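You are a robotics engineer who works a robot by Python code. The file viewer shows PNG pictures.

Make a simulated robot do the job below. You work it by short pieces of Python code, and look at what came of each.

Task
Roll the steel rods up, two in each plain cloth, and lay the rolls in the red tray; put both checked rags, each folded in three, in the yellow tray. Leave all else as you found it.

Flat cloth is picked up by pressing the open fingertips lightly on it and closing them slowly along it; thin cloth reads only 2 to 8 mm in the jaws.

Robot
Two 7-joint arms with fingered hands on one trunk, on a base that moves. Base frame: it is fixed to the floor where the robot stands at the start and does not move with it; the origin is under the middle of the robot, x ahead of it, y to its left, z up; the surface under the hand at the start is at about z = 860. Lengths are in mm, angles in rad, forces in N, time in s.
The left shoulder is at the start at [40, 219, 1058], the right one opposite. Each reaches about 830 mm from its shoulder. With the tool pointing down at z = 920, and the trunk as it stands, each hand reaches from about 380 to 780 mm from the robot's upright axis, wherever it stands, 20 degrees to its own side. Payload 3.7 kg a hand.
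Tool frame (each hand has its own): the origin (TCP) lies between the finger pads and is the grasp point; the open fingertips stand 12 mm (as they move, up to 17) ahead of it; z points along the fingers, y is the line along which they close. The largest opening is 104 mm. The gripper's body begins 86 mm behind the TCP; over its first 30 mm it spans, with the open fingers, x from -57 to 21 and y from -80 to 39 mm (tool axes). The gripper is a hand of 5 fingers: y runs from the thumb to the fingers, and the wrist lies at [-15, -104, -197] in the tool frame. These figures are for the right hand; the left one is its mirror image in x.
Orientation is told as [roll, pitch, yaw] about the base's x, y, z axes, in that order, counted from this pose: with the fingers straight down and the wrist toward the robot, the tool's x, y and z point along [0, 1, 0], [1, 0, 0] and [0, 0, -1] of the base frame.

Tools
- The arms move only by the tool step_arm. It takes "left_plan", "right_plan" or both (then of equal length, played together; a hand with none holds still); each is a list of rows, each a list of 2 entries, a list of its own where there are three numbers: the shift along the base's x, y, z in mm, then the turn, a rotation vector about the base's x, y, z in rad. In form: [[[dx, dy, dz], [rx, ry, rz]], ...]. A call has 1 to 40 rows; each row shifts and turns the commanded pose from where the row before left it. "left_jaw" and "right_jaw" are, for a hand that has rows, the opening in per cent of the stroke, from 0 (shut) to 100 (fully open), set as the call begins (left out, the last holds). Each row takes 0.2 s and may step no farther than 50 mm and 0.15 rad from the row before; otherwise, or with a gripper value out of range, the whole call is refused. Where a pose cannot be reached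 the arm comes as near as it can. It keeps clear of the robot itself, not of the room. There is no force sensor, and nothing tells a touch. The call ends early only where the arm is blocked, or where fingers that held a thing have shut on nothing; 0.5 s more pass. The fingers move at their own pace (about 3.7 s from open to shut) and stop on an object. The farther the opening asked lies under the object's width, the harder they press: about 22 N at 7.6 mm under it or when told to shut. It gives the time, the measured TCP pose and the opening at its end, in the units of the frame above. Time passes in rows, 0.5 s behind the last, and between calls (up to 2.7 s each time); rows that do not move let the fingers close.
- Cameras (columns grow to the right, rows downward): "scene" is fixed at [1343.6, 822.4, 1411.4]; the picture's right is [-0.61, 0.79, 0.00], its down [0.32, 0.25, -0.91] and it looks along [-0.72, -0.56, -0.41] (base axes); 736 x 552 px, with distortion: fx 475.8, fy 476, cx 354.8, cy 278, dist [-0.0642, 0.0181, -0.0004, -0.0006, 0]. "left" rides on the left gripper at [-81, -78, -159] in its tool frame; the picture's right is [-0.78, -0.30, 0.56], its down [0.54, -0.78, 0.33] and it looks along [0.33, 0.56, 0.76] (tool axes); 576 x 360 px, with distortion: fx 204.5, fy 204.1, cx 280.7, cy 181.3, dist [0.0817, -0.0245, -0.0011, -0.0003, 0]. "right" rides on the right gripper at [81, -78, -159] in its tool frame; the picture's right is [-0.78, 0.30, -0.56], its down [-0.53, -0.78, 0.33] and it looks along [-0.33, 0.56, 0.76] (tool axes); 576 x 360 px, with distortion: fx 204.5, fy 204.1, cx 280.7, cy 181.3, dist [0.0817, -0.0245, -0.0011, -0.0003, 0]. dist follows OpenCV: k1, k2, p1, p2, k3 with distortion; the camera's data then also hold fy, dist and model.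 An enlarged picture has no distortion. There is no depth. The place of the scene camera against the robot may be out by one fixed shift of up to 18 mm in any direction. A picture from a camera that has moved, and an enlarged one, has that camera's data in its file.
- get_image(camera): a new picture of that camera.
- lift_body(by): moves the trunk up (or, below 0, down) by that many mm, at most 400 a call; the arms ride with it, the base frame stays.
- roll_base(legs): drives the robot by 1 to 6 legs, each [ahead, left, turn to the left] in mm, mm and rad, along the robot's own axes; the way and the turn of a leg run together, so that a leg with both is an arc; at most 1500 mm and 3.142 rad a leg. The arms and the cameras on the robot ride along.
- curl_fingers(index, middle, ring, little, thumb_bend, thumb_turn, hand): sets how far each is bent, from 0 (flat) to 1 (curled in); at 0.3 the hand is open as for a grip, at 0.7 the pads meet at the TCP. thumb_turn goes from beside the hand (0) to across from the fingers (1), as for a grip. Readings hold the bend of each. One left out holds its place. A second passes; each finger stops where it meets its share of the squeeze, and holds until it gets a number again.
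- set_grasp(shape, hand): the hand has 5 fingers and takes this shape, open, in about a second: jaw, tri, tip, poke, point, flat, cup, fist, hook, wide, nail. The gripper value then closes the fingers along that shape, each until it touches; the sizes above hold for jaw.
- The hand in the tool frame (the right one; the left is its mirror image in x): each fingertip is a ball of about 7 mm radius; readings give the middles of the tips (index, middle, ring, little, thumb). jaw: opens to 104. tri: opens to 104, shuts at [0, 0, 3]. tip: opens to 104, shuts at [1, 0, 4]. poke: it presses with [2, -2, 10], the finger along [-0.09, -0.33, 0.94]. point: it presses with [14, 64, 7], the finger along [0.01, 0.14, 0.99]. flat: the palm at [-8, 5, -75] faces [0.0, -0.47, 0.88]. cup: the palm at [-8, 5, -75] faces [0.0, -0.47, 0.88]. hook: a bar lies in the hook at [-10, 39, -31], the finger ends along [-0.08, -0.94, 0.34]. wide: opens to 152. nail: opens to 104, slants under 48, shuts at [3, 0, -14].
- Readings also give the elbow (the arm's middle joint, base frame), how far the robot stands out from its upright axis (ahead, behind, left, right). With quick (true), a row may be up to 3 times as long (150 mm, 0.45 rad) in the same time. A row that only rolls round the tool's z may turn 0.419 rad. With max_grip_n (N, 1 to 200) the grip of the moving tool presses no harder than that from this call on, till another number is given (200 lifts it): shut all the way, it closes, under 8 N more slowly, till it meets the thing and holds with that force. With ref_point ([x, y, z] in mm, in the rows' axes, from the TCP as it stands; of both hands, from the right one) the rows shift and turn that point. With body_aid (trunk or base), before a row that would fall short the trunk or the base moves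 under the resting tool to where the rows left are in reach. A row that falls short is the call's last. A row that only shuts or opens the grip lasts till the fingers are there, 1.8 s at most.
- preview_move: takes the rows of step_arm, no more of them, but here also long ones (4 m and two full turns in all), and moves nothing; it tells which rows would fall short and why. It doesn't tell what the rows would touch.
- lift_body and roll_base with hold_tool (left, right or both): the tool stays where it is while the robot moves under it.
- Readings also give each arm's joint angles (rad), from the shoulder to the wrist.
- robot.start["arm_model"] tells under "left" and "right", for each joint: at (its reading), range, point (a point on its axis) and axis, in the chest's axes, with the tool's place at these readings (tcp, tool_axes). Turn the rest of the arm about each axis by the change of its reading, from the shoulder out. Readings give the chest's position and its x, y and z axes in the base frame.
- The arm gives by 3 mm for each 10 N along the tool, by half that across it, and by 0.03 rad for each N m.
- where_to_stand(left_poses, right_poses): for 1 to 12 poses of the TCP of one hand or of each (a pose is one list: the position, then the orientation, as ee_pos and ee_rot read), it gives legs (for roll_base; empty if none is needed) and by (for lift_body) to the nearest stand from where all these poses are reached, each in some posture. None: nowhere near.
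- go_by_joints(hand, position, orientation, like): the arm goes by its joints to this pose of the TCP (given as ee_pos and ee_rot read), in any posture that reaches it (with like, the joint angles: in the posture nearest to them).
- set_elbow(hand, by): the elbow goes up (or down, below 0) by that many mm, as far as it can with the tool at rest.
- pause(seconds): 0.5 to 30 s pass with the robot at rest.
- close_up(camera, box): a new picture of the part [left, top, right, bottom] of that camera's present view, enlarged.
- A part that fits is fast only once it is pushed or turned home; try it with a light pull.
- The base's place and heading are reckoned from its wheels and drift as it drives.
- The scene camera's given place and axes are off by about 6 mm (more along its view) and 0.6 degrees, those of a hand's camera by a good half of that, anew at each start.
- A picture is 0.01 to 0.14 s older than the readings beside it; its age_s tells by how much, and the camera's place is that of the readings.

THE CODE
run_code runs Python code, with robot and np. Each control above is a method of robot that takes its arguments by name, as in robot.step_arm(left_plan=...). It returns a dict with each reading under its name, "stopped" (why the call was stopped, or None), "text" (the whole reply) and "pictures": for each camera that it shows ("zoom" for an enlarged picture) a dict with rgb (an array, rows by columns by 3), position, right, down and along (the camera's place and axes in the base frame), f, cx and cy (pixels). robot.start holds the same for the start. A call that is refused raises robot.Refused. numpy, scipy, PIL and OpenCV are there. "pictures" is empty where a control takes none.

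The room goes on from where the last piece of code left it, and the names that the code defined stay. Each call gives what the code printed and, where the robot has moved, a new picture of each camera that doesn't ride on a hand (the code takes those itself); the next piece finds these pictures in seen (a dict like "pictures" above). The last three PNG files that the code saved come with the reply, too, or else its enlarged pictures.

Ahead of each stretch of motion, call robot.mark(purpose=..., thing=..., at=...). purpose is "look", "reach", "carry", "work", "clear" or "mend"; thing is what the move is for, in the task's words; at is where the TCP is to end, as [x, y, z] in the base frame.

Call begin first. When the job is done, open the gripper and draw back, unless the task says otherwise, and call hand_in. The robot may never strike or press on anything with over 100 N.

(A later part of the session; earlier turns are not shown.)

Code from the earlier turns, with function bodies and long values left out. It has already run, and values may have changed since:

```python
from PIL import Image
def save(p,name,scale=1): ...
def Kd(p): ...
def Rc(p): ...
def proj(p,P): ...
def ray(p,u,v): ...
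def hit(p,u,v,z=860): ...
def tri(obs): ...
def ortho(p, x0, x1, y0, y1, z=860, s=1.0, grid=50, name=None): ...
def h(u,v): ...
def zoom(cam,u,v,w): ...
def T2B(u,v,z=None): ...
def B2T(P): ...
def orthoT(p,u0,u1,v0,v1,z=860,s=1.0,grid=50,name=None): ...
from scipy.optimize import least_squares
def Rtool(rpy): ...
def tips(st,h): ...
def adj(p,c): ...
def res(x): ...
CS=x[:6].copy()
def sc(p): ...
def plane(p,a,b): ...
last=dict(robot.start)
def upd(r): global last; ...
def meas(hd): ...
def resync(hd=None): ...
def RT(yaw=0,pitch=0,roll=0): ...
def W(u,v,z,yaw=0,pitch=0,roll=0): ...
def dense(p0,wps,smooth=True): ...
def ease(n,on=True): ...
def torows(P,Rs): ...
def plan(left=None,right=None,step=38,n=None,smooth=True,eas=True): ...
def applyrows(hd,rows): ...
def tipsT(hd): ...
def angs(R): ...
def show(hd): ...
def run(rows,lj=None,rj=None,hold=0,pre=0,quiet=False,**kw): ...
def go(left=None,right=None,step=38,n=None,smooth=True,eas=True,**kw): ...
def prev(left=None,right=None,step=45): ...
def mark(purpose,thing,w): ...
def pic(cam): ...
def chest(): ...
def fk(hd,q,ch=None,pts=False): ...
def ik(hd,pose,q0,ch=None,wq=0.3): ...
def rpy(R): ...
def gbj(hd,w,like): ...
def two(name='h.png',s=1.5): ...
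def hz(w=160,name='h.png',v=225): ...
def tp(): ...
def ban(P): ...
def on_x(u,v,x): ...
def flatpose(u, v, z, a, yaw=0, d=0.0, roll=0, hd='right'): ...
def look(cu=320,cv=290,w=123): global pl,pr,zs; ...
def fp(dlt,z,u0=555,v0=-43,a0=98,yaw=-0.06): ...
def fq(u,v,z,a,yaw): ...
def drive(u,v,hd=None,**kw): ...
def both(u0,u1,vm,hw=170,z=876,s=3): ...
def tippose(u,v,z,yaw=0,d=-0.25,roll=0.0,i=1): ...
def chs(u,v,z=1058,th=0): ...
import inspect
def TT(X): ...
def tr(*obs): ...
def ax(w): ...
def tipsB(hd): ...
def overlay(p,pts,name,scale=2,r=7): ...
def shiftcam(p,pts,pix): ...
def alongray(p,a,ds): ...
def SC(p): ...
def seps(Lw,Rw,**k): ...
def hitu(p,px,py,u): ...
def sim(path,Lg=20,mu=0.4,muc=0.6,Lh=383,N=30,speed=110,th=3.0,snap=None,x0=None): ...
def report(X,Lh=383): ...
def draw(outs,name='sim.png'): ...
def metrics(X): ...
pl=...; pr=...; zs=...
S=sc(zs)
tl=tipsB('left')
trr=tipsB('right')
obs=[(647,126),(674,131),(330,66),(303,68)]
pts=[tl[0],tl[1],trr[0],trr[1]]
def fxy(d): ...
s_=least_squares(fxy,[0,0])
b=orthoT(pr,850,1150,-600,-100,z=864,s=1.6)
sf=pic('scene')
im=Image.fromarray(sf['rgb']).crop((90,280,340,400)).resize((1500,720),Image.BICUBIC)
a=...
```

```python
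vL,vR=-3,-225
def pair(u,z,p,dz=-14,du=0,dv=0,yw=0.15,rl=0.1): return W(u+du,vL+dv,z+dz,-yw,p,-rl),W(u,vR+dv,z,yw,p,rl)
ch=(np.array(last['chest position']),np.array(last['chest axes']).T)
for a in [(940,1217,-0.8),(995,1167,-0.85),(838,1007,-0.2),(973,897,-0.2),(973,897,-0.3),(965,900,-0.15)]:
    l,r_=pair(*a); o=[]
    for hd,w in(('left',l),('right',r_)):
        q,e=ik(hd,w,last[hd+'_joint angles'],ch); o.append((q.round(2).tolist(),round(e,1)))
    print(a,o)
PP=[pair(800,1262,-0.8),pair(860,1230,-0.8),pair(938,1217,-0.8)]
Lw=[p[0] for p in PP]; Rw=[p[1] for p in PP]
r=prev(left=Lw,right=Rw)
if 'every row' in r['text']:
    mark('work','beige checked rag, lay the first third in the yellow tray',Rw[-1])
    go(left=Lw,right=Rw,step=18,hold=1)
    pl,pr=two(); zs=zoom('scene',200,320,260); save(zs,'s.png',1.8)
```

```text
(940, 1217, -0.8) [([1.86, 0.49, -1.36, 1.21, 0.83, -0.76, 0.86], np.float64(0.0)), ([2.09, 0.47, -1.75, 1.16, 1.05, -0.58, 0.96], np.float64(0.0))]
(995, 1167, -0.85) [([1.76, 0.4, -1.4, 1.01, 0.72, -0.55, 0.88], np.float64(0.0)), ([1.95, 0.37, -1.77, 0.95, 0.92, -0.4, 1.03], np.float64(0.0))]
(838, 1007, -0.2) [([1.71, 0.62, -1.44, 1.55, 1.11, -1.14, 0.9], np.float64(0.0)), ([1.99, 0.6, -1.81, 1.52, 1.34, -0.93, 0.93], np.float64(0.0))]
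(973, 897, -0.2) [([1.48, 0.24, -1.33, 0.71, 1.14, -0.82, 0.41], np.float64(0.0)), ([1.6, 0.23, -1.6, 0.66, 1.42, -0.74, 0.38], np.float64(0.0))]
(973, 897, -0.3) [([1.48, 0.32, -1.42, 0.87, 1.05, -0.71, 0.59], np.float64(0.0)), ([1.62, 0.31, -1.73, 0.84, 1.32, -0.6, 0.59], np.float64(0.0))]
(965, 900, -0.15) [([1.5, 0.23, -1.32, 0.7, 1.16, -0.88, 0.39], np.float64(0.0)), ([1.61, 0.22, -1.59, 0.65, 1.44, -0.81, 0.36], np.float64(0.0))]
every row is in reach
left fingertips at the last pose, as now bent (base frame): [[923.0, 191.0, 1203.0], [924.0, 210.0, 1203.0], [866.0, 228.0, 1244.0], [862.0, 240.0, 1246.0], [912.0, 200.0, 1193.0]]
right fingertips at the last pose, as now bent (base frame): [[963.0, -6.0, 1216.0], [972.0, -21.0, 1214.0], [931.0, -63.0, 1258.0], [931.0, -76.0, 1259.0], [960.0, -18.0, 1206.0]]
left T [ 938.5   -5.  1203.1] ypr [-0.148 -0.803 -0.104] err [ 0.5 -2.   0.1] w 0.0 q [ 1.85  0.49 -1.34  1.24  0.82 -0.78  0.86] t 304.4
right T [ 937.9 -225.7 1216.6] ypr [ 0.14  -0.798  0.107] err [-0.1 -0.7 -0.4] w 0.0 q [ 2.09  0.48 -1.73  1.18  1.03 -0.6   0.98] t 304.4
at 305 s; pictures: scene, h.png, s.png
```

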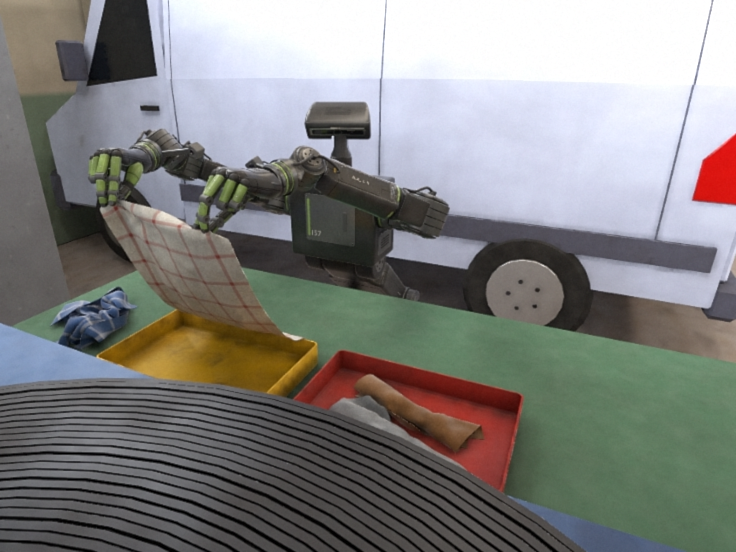

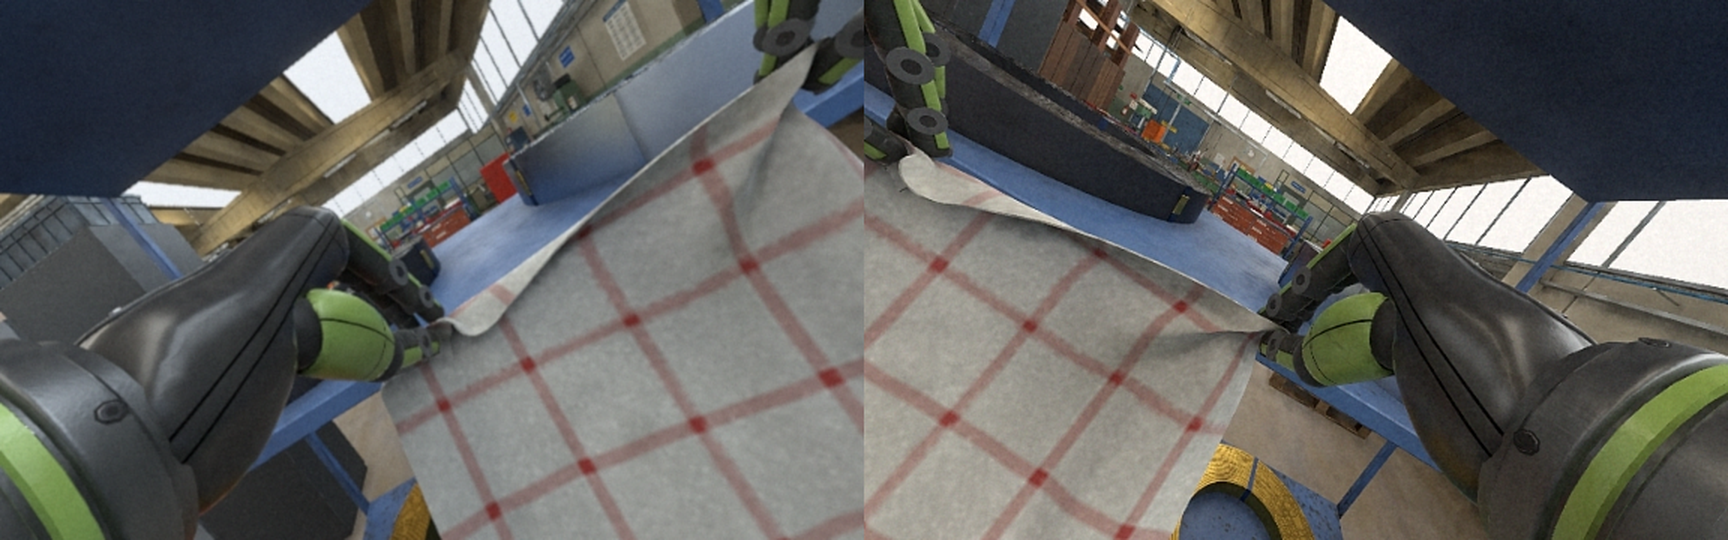

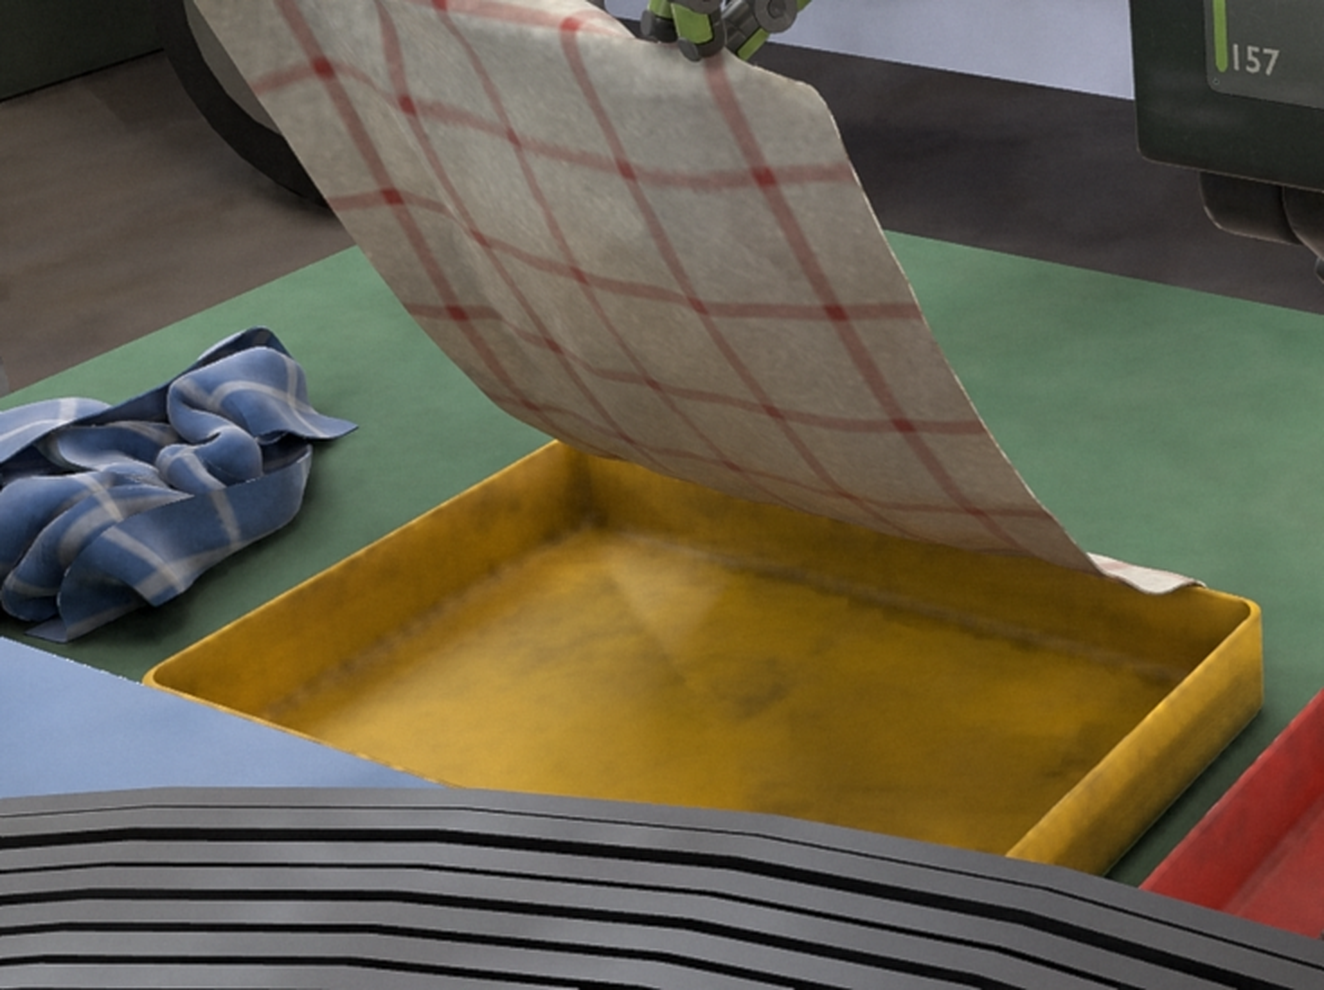

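```python
l,r_=pair(968,1224,-0.82)
go(left=[l],right=[r_],n=4,hold=1)
zs=zoom('scene',200,320,260); save(zs,'s.png',1.8)
```

```text
left T [ 967.9   -4.1 1210.1] ypr [-0.151 -0.82  -0.101] err [-0.1 -1.1  0.1] w 0.0 q [ 1.87  0.42 -1.36  1.05  0.88 -0.69  0.77] t 306.3
right T [ 968.  -225.9 1223.7] ypr [ 0.144 -0.815  0.105] err [ 0.  -0.9 -0.3] w 0.0 q [ 2.07  0.39 -1.75  0.98  1.15 -0.52  0.84] t 306.3
at 306 s; pictures: scene, s.png
```

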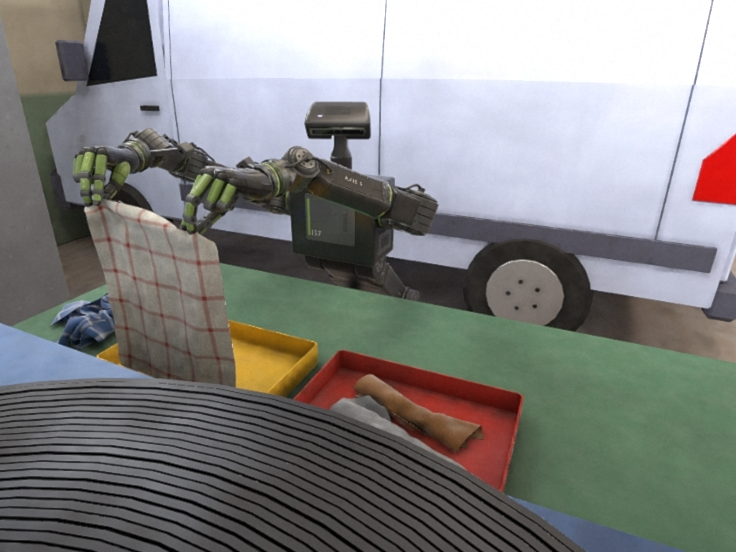

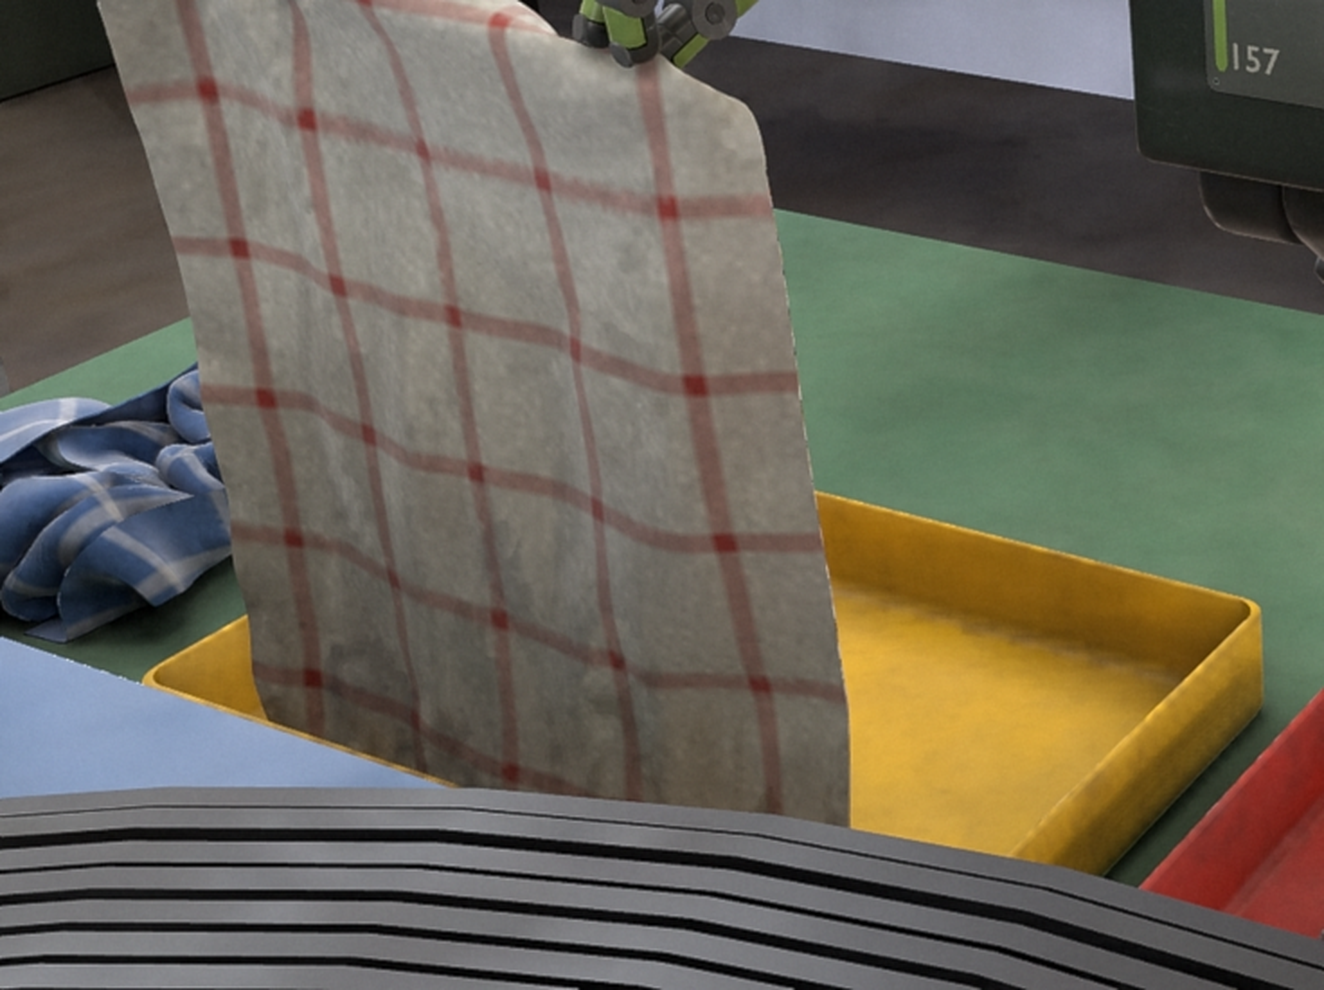

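```python
outs=[]
for P0 in ([(60,357),(103,357),(95,357),(30,360),(30.5,360)],[(60,357),(103,357),(95,365),(20,372),(20.5,372)],[(60,357),(103,357),(95,350),(30,330),(30.5,330)]):
    for Lg,mu in ((20,0.3),(20,0.6),(20,1.0)):
        o=sim(P0,Lg,mu,speed=70); outs.append(o); print(Lg,mu,[round(X[0,0]) for X in o])
draw(outs)
zs=zoom('scene',215,365,90); save(zs,'s.png',1.5)
```

```text
20 0.3 [32, 34, 39, 39, 36]
20 0.6 [33, 34, 34, 34, 32]
20 1.0 [33, 33, 34, 33, 32]
20 0.3 [32, 40, 44, 44, 41]
20 0.6 [33, 36, 38, 38, 35]
20 1.0 [33, 35, 35, 35, 32]
20 0.3 [32, 33, 33, 33, 32]
20 0.6 [33, 33, 32, 32, 31]
20 1.0 [33, 33, 32, 32, 31]
at 309 s; pictures: sim.png, s.png
```

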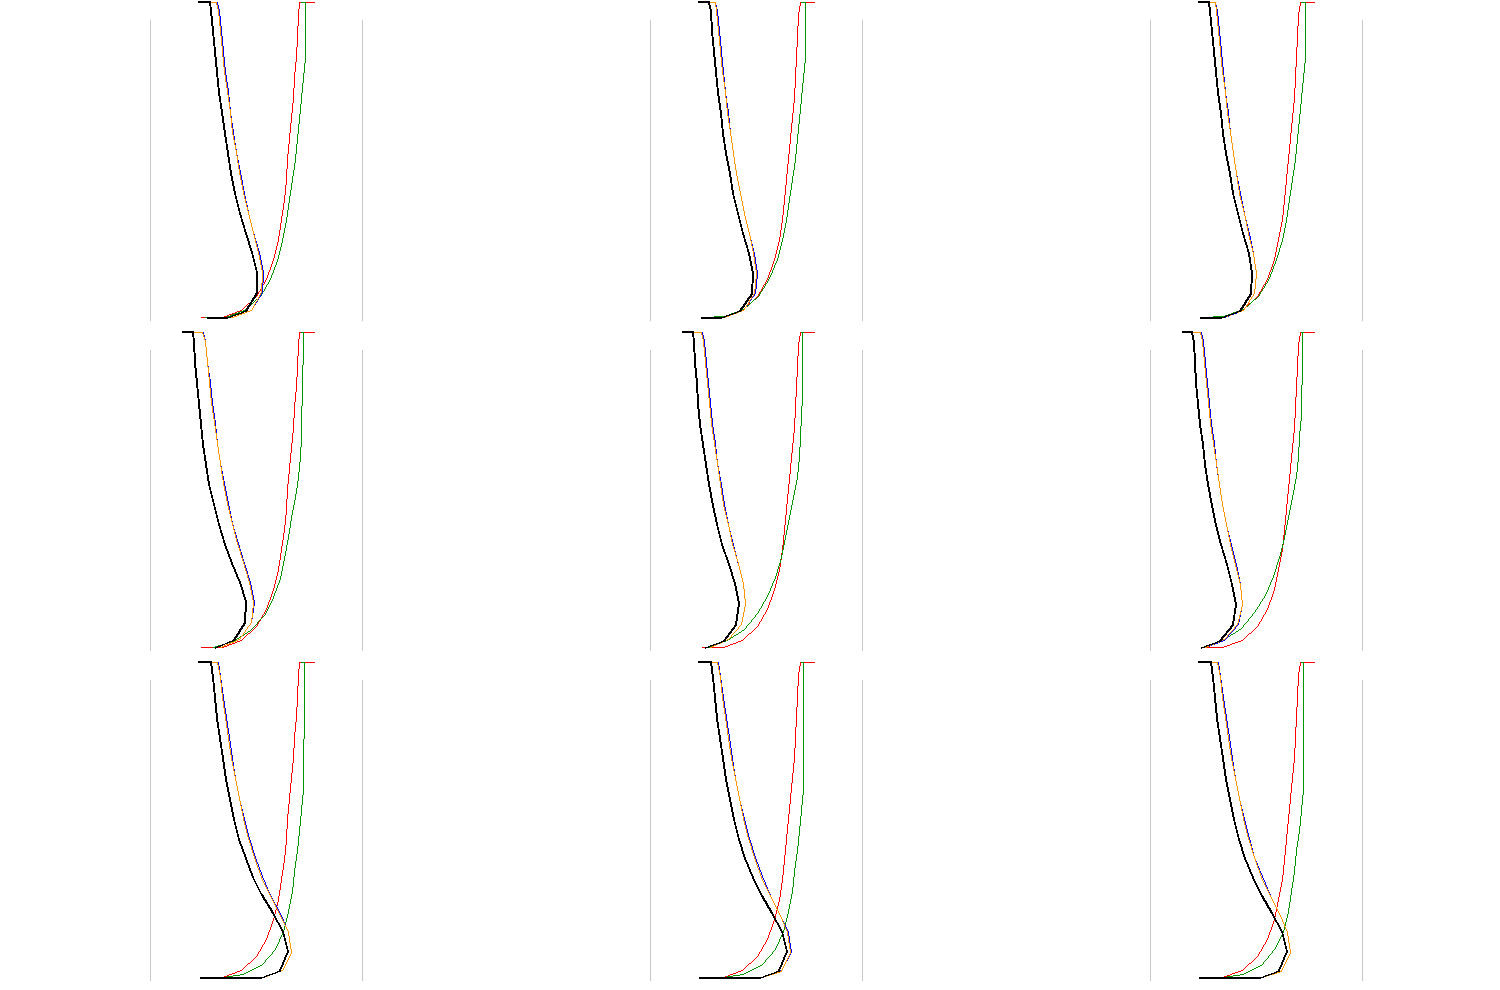

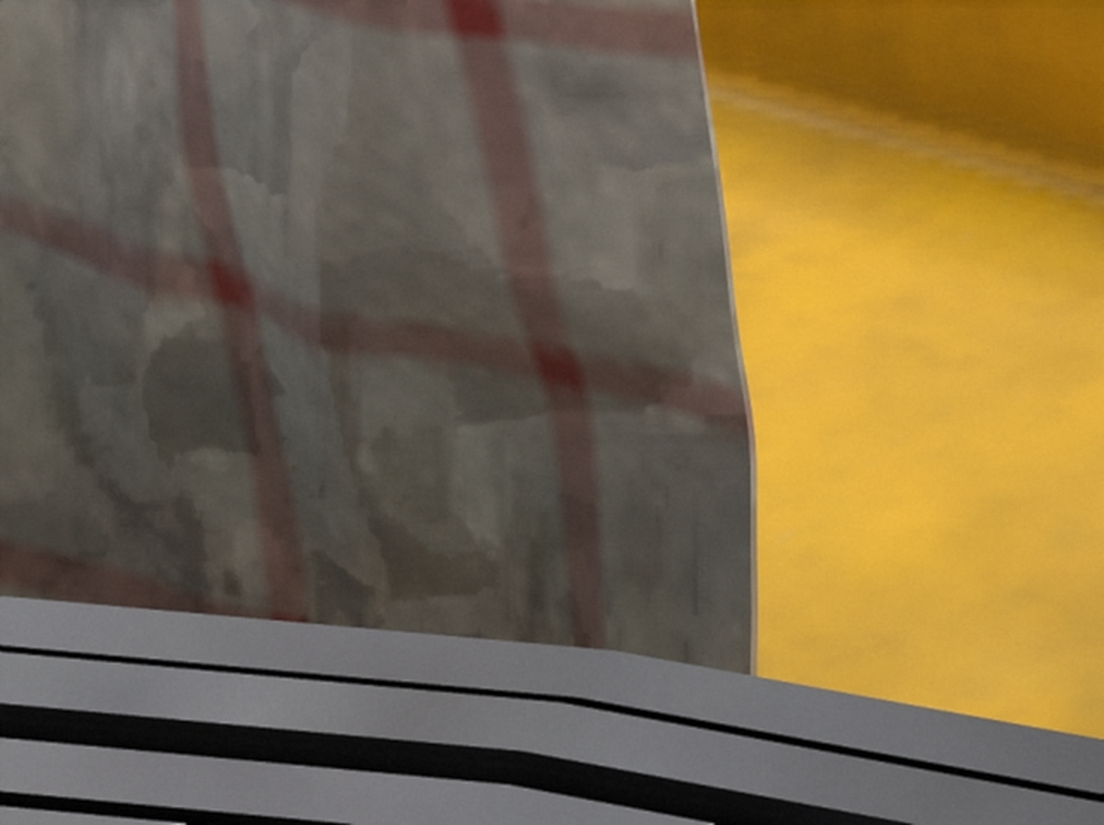

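```python
zs=zoom('scene',200,340,200); S=sc(zs)
overlay(S,[T2B(u,v,868) for u in (880,900,920,940,960,980) for v in (50,)]+[T2B(976,40,z) for z in (1150,1100,1050,1000,950,900)],'s.png',1.8,r=3)
pl,pr=two()
```

```text
at 309 s; pictures: s.png, h.png
```

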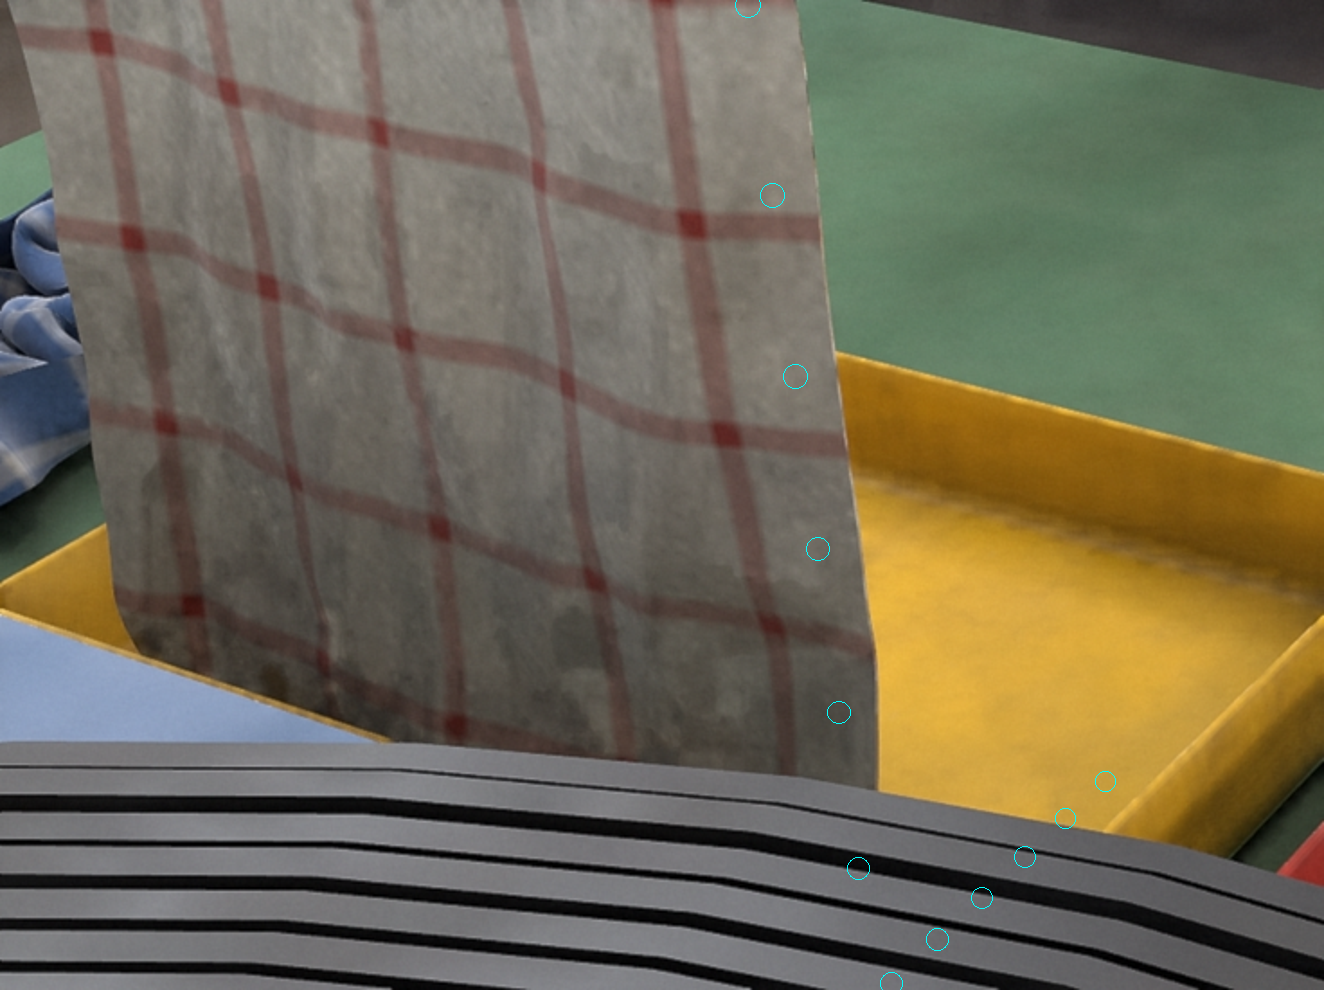

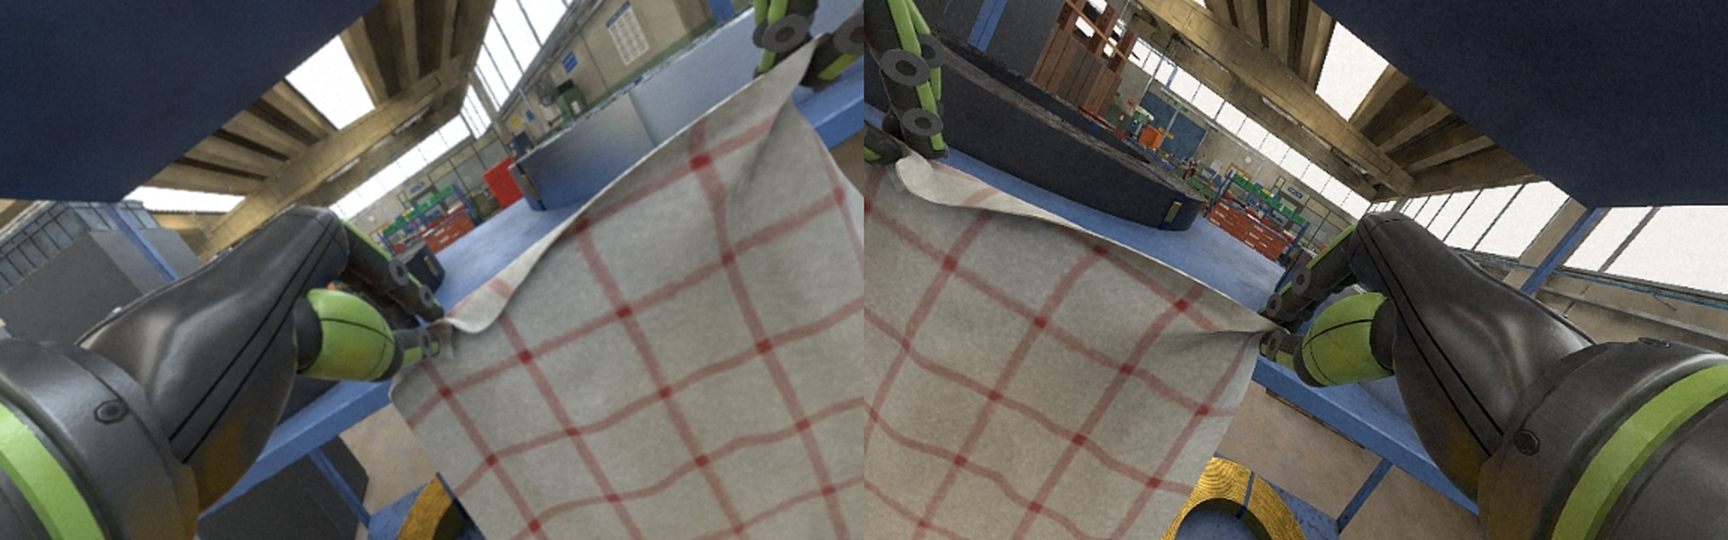

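```python
PP=[pair(950,1252,-0.72),pair(848,1256,-0.35)]
Lw=[p[0] for p in PP]; Rw=[p[1] for p in PP]
r=prev(left=Lw,right=Rw)
if 'every row' in r['text']:
    mark('mend','beige checked rag, bring its hem back',Rw[-1])
    go(left=Lw,right=Rw,step=20,hold=2)
    pl,pr=two(); zs=zoom('scene',200,320,260); save(zs,'s.png',1.8)
```

```text
every row is in reach
left fingertips at the last pose, as now bent (base frame): [[834.0, 171.0, 1240.0], [835.0, 190.0, 1238.0], [800.0, 210.0, 1300.0], [798.0, 222.0, 1303.0], [821.0, 180.0, 1235.0]]
right fingertips at the last pose, as now bent (base frame): [[874.0, -26.0, 1253.0], [882.0, -41.0, 1251.0], [864.0, -74.0, 1314.0], [865.0, -87.0, 1317.0], [868.0, -39.0, 1248.0]]
left T [ 848.    -3.8 1241.7] ypr [-0.149 -0.351 -0.101] err [ 0.  -0.8 -0.3] w 0.0 q [ 2.1   0.4  -1.31  1.05  1.33 -1.31  0.58] t 310.9
right T [ 847.4 -225.4 1255.8] ypr [ 0.151 -0.349  0.096] err [-0.6 -0.4 -0.2] w 0.0 q [ 2.28  0.38 -1.65  0.96  1.64 -1.16  0.52] t 310.9
at 312 s; pictures: scene, h.png, s.png
```

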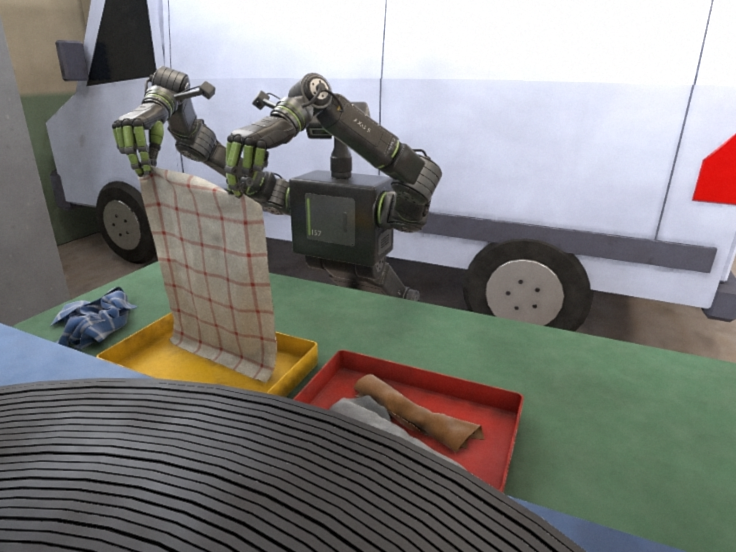

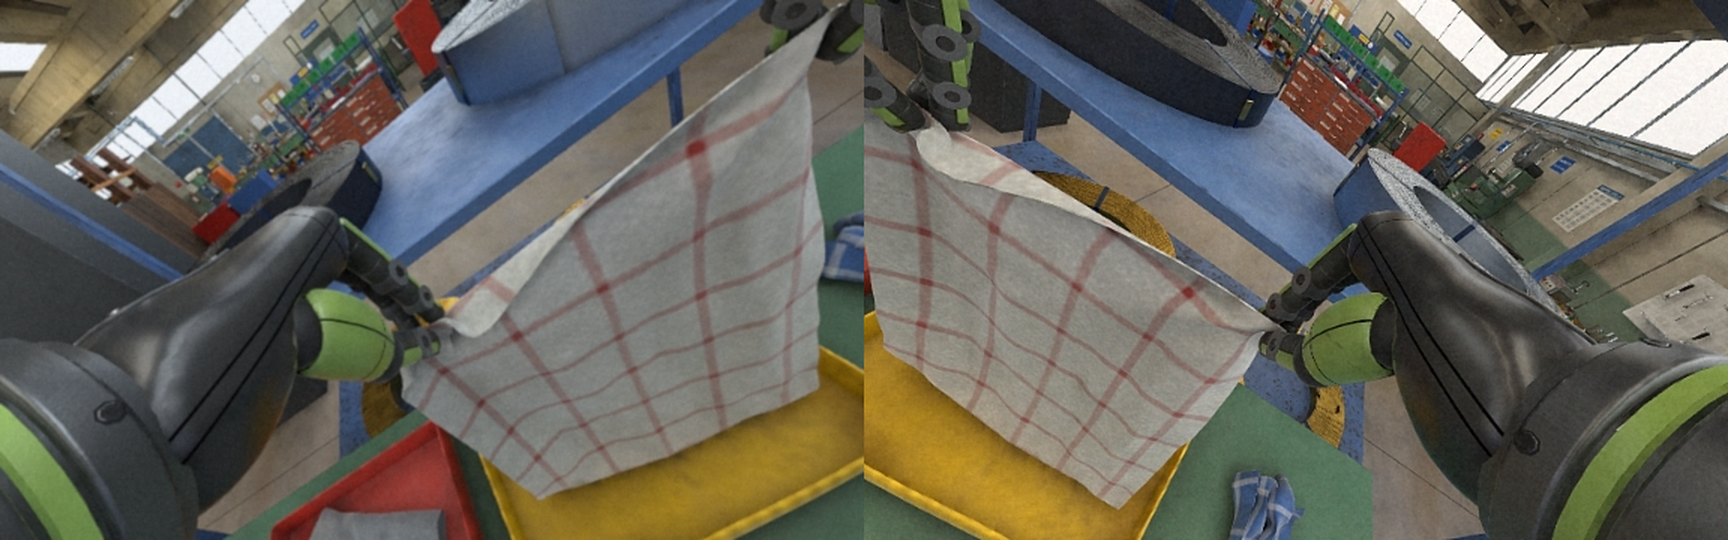

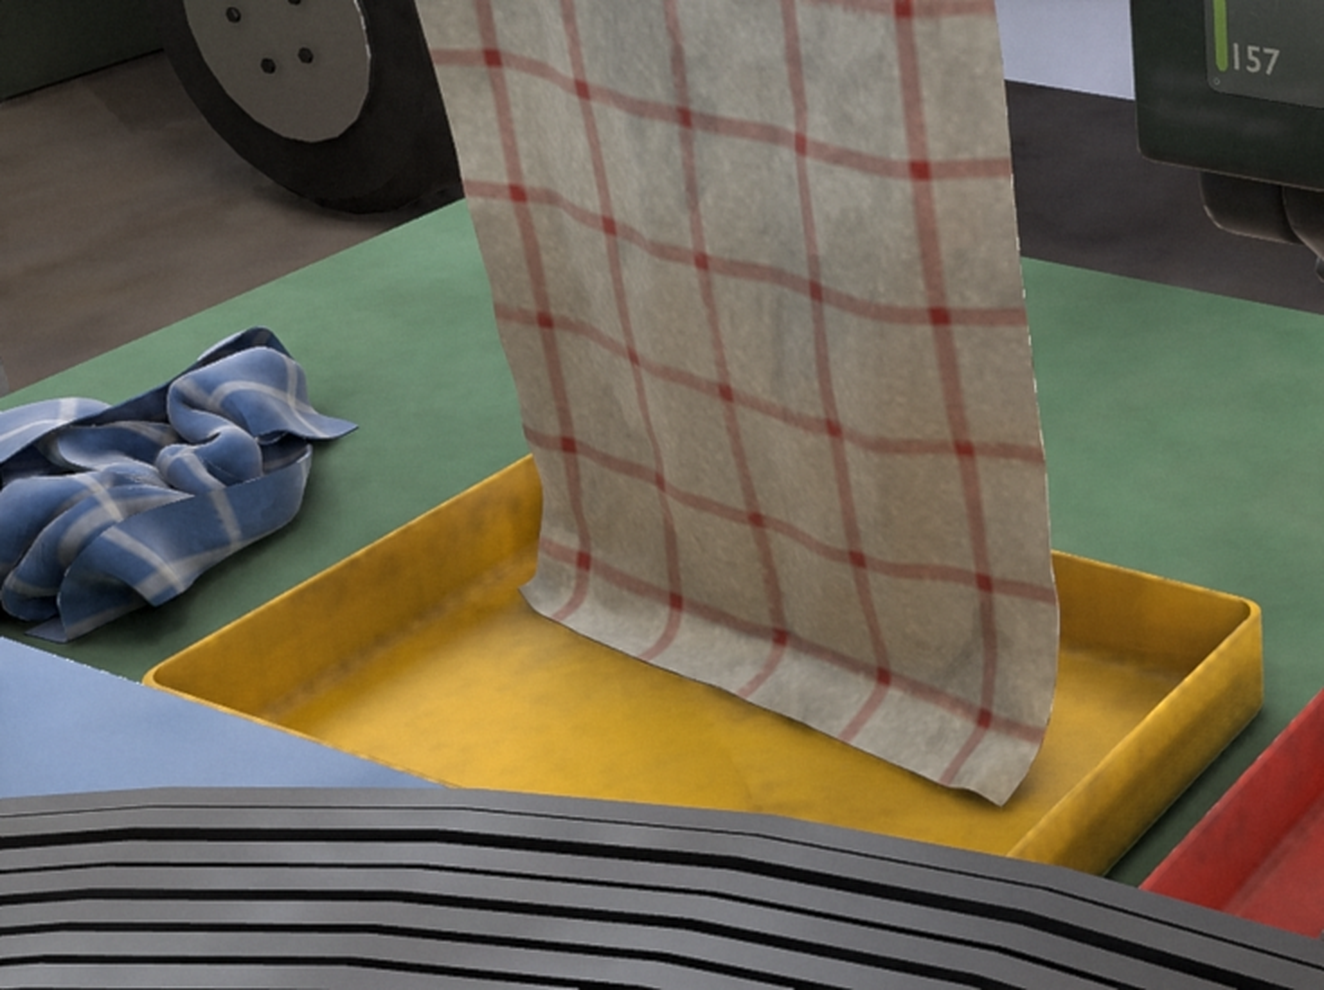

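```python
S=sc(zs)
for n,a in [('R',(521,590)),('1',(558,620)),('2',(645,661)),('3',(742,696)),('4',(845,741)),('5',(945,782)),('L',(1003,805))]: print(n,TT(hit(S,a[0]/1.8,a[1]/1.8,868)))
for n,a in [('x37',(780,637)),('x36',(756,519)),('x35',(726,392)),('x34',(701,261)),('x33',(684,118))]: print(n,TT(hitu(S,a[0]/1.8,a[1]/1.8,858)))
a=orthoT(pl,720,1060,-320,180,z=914,s=1.6); b=orthoT(pr,720,1060,-320,180,z=914,s=1.6)
c=orthoT(pl,720,1060,-320,180,z=868,s=1.6); d=orthoT(pr,720,1060,-320,180,z=868,s=1.6)
im=Image.new('RGB',(1600,1088)); im.paste(a,(0,0)); im.paste(b,(800,0)); im.paste(c,(0,544)); im.paste(d,(800,544)); im.save('o.png')
```

```text
R [ 831.7 -248.1  868. ]
1 [ 844.2 -213.9  868. ]
2 [ 853.6 -155.3  868. ]
3 [857.2 -99.3 868. ]
4 [865.3 -39.3 868. ]
5 [871.3  14.6 868. ]
L [874.2  44.2 868. ]
x37 [858.  -73.6 904.1]
x36 [858.  -78.2 958. ]
x35 [ 858.   -85.  1013.2]
x34 [ 858.   -88.8 1068.4]
x33 [ 858.   -87.7 1126.7]
at 312 s; pictures: o.png
```

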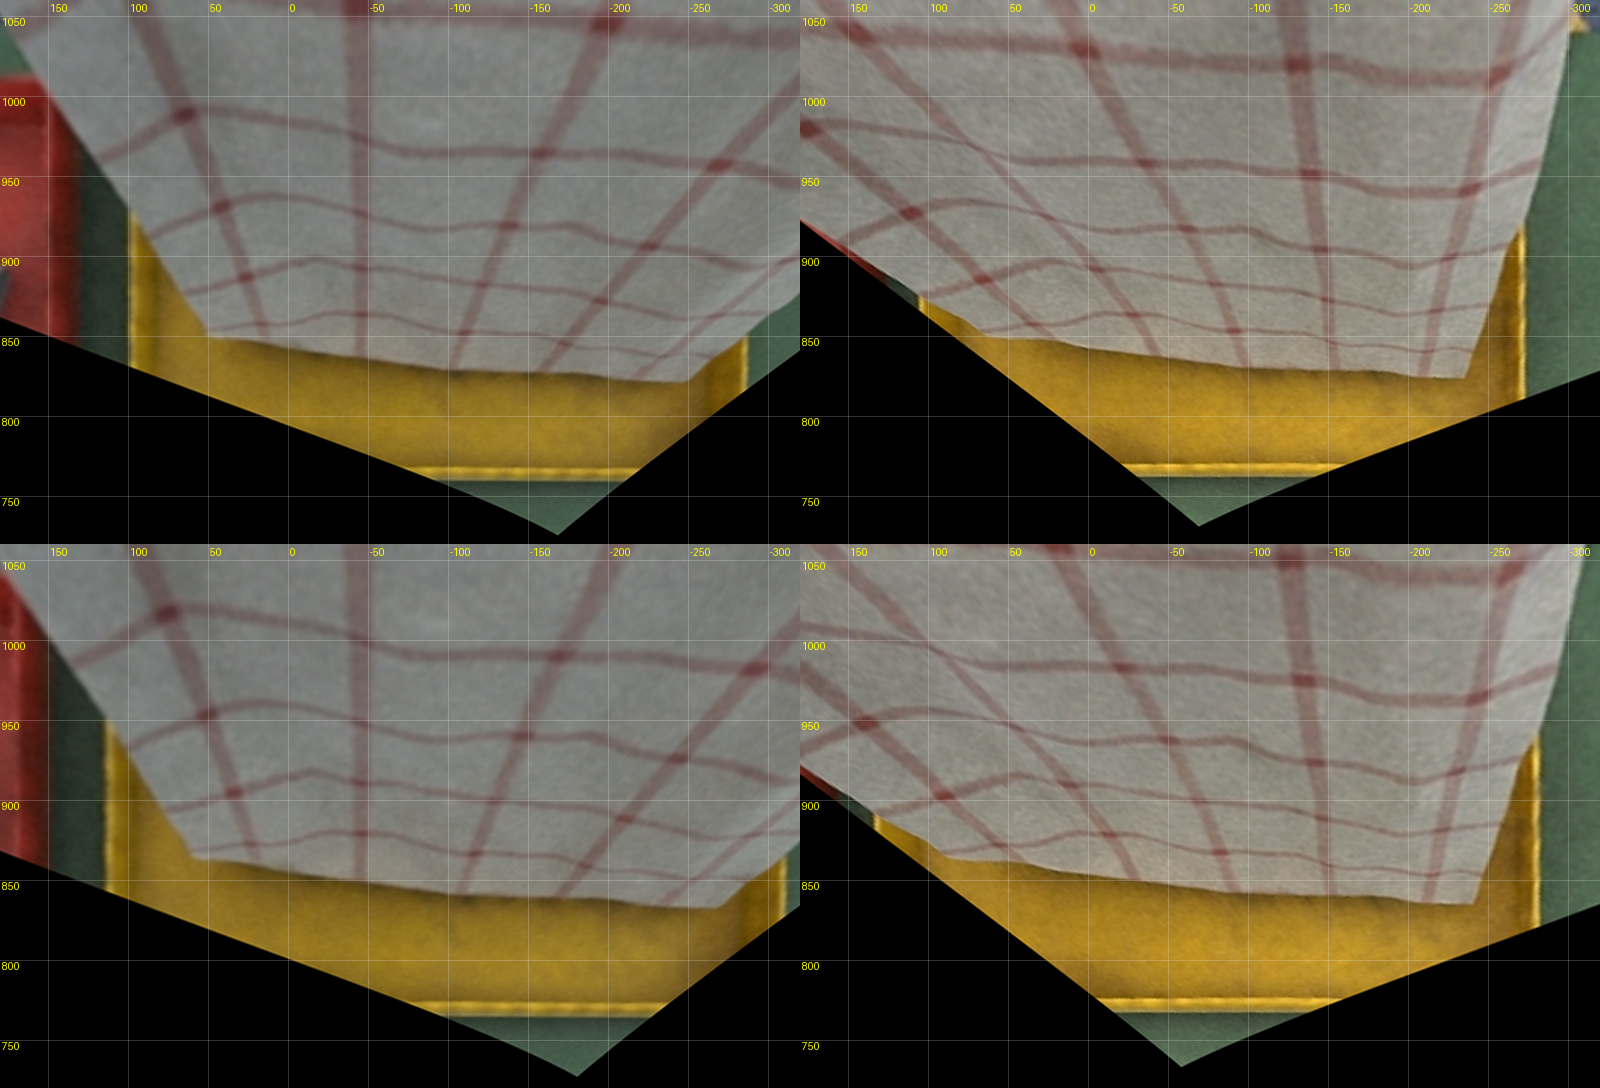

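```python
src=inspect.getsource(sim).replace("snap=None,x0=None","curl=0.0,wall=-1e9,wall2=1e9").replace("M=B*a/ds","M=B*(a-a0)/ds").replace("V=np.zeros_like(X); out","a0=np.zeros(N-1); a0[1]=curl*0.6; a0[0]=curl*0.4; V=np.zeros_like(X); out").replace("        if it%25==0:","        lw=X[:,1]<47; F[:,0]+=kc*(np.maximum(wall-X[:,0],0)-np.maximum(X[:,0]-wall2,0))*lw\n        if it%25==0:")
exec(src)
def metrics(X,ex=10):
    n=len(X); i1=np.argmax(X[:n*6//10,0]); i2=i1+np.argmin(X[i1:,0])
    return np.round([X[0,0],X[i1,0],X[i2,0],X[-1,0]+ex,X[i1,0]-X[0,0],X[i1,0]-X[i2,0],X[-1,0]+ex-X[i2,0]])
cands={'a':[(20,405),(20.5,400),(70,360),(135,305),(-22,145),(116,28)],
       'b':[(20,405),(20.5,400),(75,362),(140,298),(-20,142),(118,28)],
       'c':[(20,405),(20.5,400),(75,362),(140,298),(-12,135),(118,28)]}
outs=[]
for n,P0 in cands.items():
    for Lg,mu in ((12,0.5),(16,0.3),(20,0.5)):
        o=sim(P0,Lg,mu,Lh=391,curl=0.9,wall=-6); outs.append(o); print(n,Lg,mu,metrics(o[-1]))
draw(outs)
```

```text
a 12 0.5 [ 19. 150.  10. 126. 130. 140. 116.]
a 16 0.3 [ 14. 131.   3. 126. 117. 128. 123.]
a 20 0.5 [ 15. 144.  12. 126. 129. 131. 114.]
b 12 0.5 [ 20. 150.  10. 128. 130. 140. 118.]
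b 16 0.3 [ 16. 137.   9. 128. 121. 128. 119.]
b 20 0.5 [ 15. 144.  14. 128. 129. 130. 114.]
c 12 0.5 [ 20. 151.  11. 128. 130. 140. 117.]
c 16 0.3 [ 16. 146.  12. 128. 130. 134. 116.]
c 20 0.5 [ 14. 144.  15. 128. 130. 129. 113.]
at 312 s; pictures: sim.png
```

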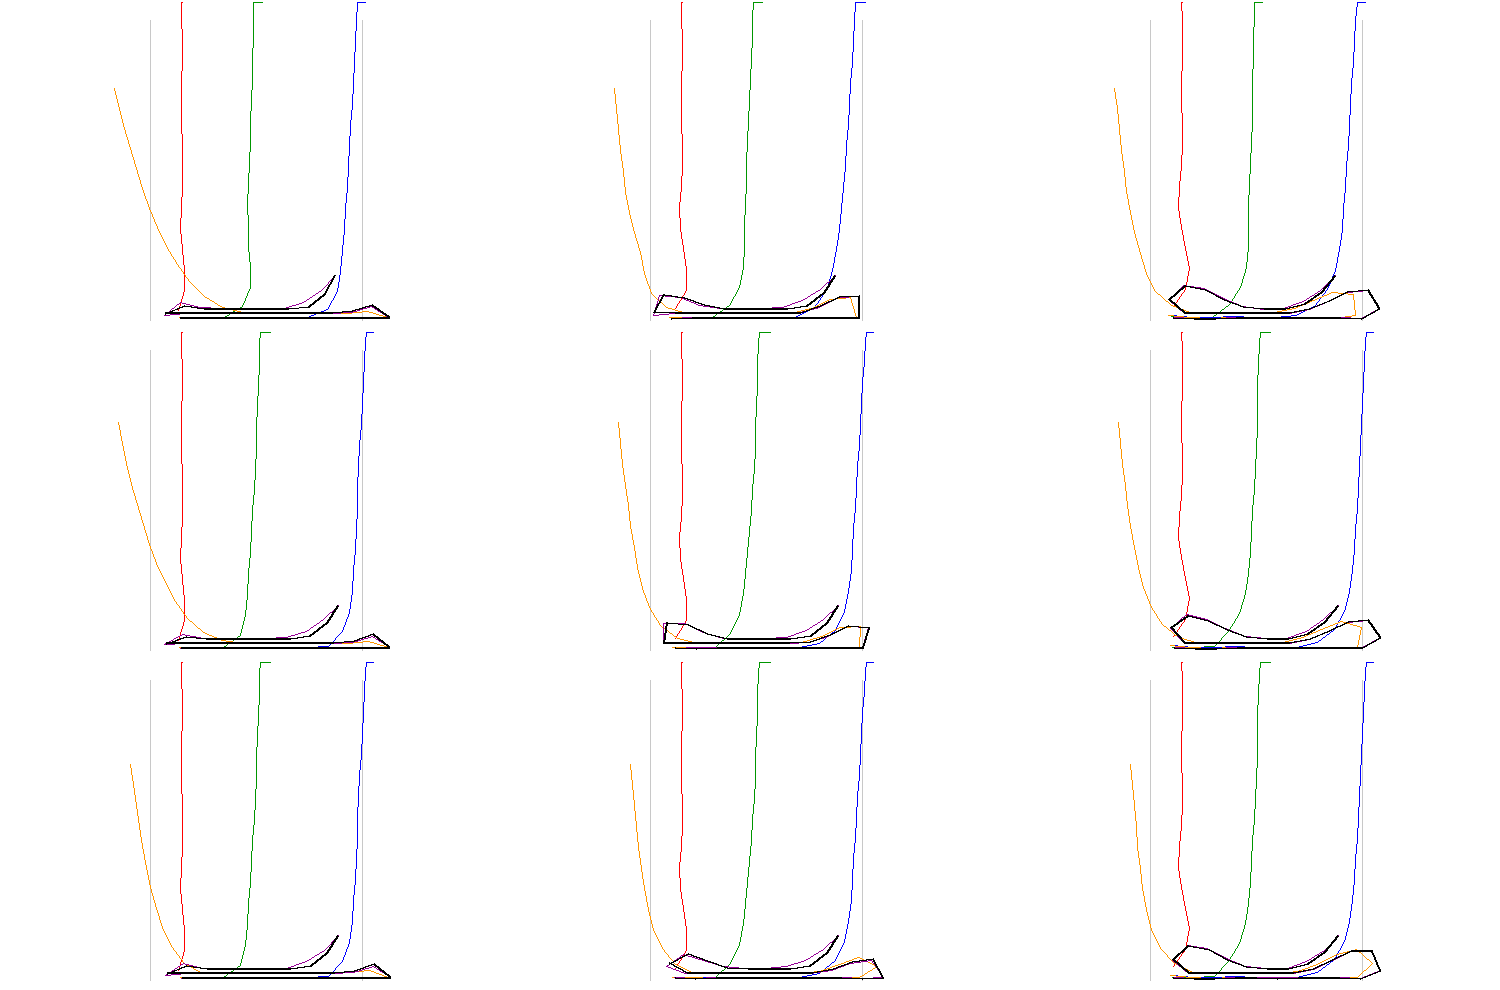

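```python
vL,vR=-1,-223
P1=[pair(880,1276,-0.55,du=-6),pair(998,1272,-0.95,du=-18)]
r=prev(left=[p[0] for p in P1],right=[p[1] for p in P1])
if 'every row' in r['text']:
    mark('carry','beige checked rag, hem to the far wall of the yellow tray',P1[-1][1])
    go(left=[p[0] for p in P1],right=[p[1] for p in P1],step=20,hold=1)
    zs=zoom('scene',200,320,260); save(zs,'s0.png',1.5)
    P2=[pair(985,1258,-0.9,du=-15),pair(940,1228,-0.72,du=-8),pair(875,1165,-0.35)]
    r=prev(left=[p[0] for p in P2],right=[p[1] for p in P2])
    if 'every row' in r['text']:
        mark('work','beige checked rag, lay the first third',P2[-1][1])
        go(left=[p[0] for p in P2],right=[p[1] for p in P2],step=18)
        pl,pr=two(); zs=zoom('scene',200,335,230); save(zs,'s.png',1.8)
```

```text
every row is in reach
left fingertips at the last pose, as now bent (base frame): [[963.0, 201.0, 1259.0], [964.0, 220.0, 1259.0], [901.0, 238.0, 1291.0], [897.0, 250.0, 1293.0], [954.0, 211.0, 1248.0]]
right fingertips at the last pose, as now bent (base frame): [[1021.0, 9.0, 1271.0], [1030.0, -5.0, 1270.0], [984.0, -50.0, 1306.0], [984.0, -63.0, 1306.0], [1019.0, -2.0, 1261.0]]
left T [ 979.5   -2.5 1257.9] ypr [-0.154 -0.948 -0.094] err [-0.5 -1.5 -0.1] w 0.0 q [ 1.89  0.37 -1.33  0.95  0.81 -0.58  0.75] t 315.9
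right T [ 997.9 -223.4 1270.7] ypr [ 0.146 -0.948  0.107] err [-0.1 -0.4 -1.3] w 0.0 q [ 2.04  0.26 -1.7   0.7   1.24 -0.38  0.66] t 315.9
every row is in reach
left fingertips at the last pose, as now bent (base frame): [[860.0, 178.0, 1148.0], [861.0, 197.0, 1147.0], [826.0, 217.0, 1208.0], [824.0, 229.0, 1212.0], [847.0, 188.0, 1144.0]]
right fingertips at the last pose, as now bent (base frame): [[900.0, -18.0, 1162.0], [908.0, -33.0, 1160.0], [890.0, -67.0, 1223.0], [891.0, -79.0, 1226.0], [894.0, -31.0, 1157.0]]
left T [ 874.5   -2.7 1151.2] ypr [-0.151 -0.346 -0.1  ] err [-0.5 -1.7  0.2] w 0.0 q [ 1.95  0.48 -1.38  1.23  1.25 -1.17  0.69] t 319.5
right T [ 874.7 -223.7 1164.8] ypr [ 0.146 -0.349  0.102] err [-0.3 -0.7 -0.2] w 0.0 q [ 2.17  0.46 -1.74  1.17  1.54 -0.98  0.68] t 319.5
at 320 s; pictures: scene, s0.png, h.png, s.png
```

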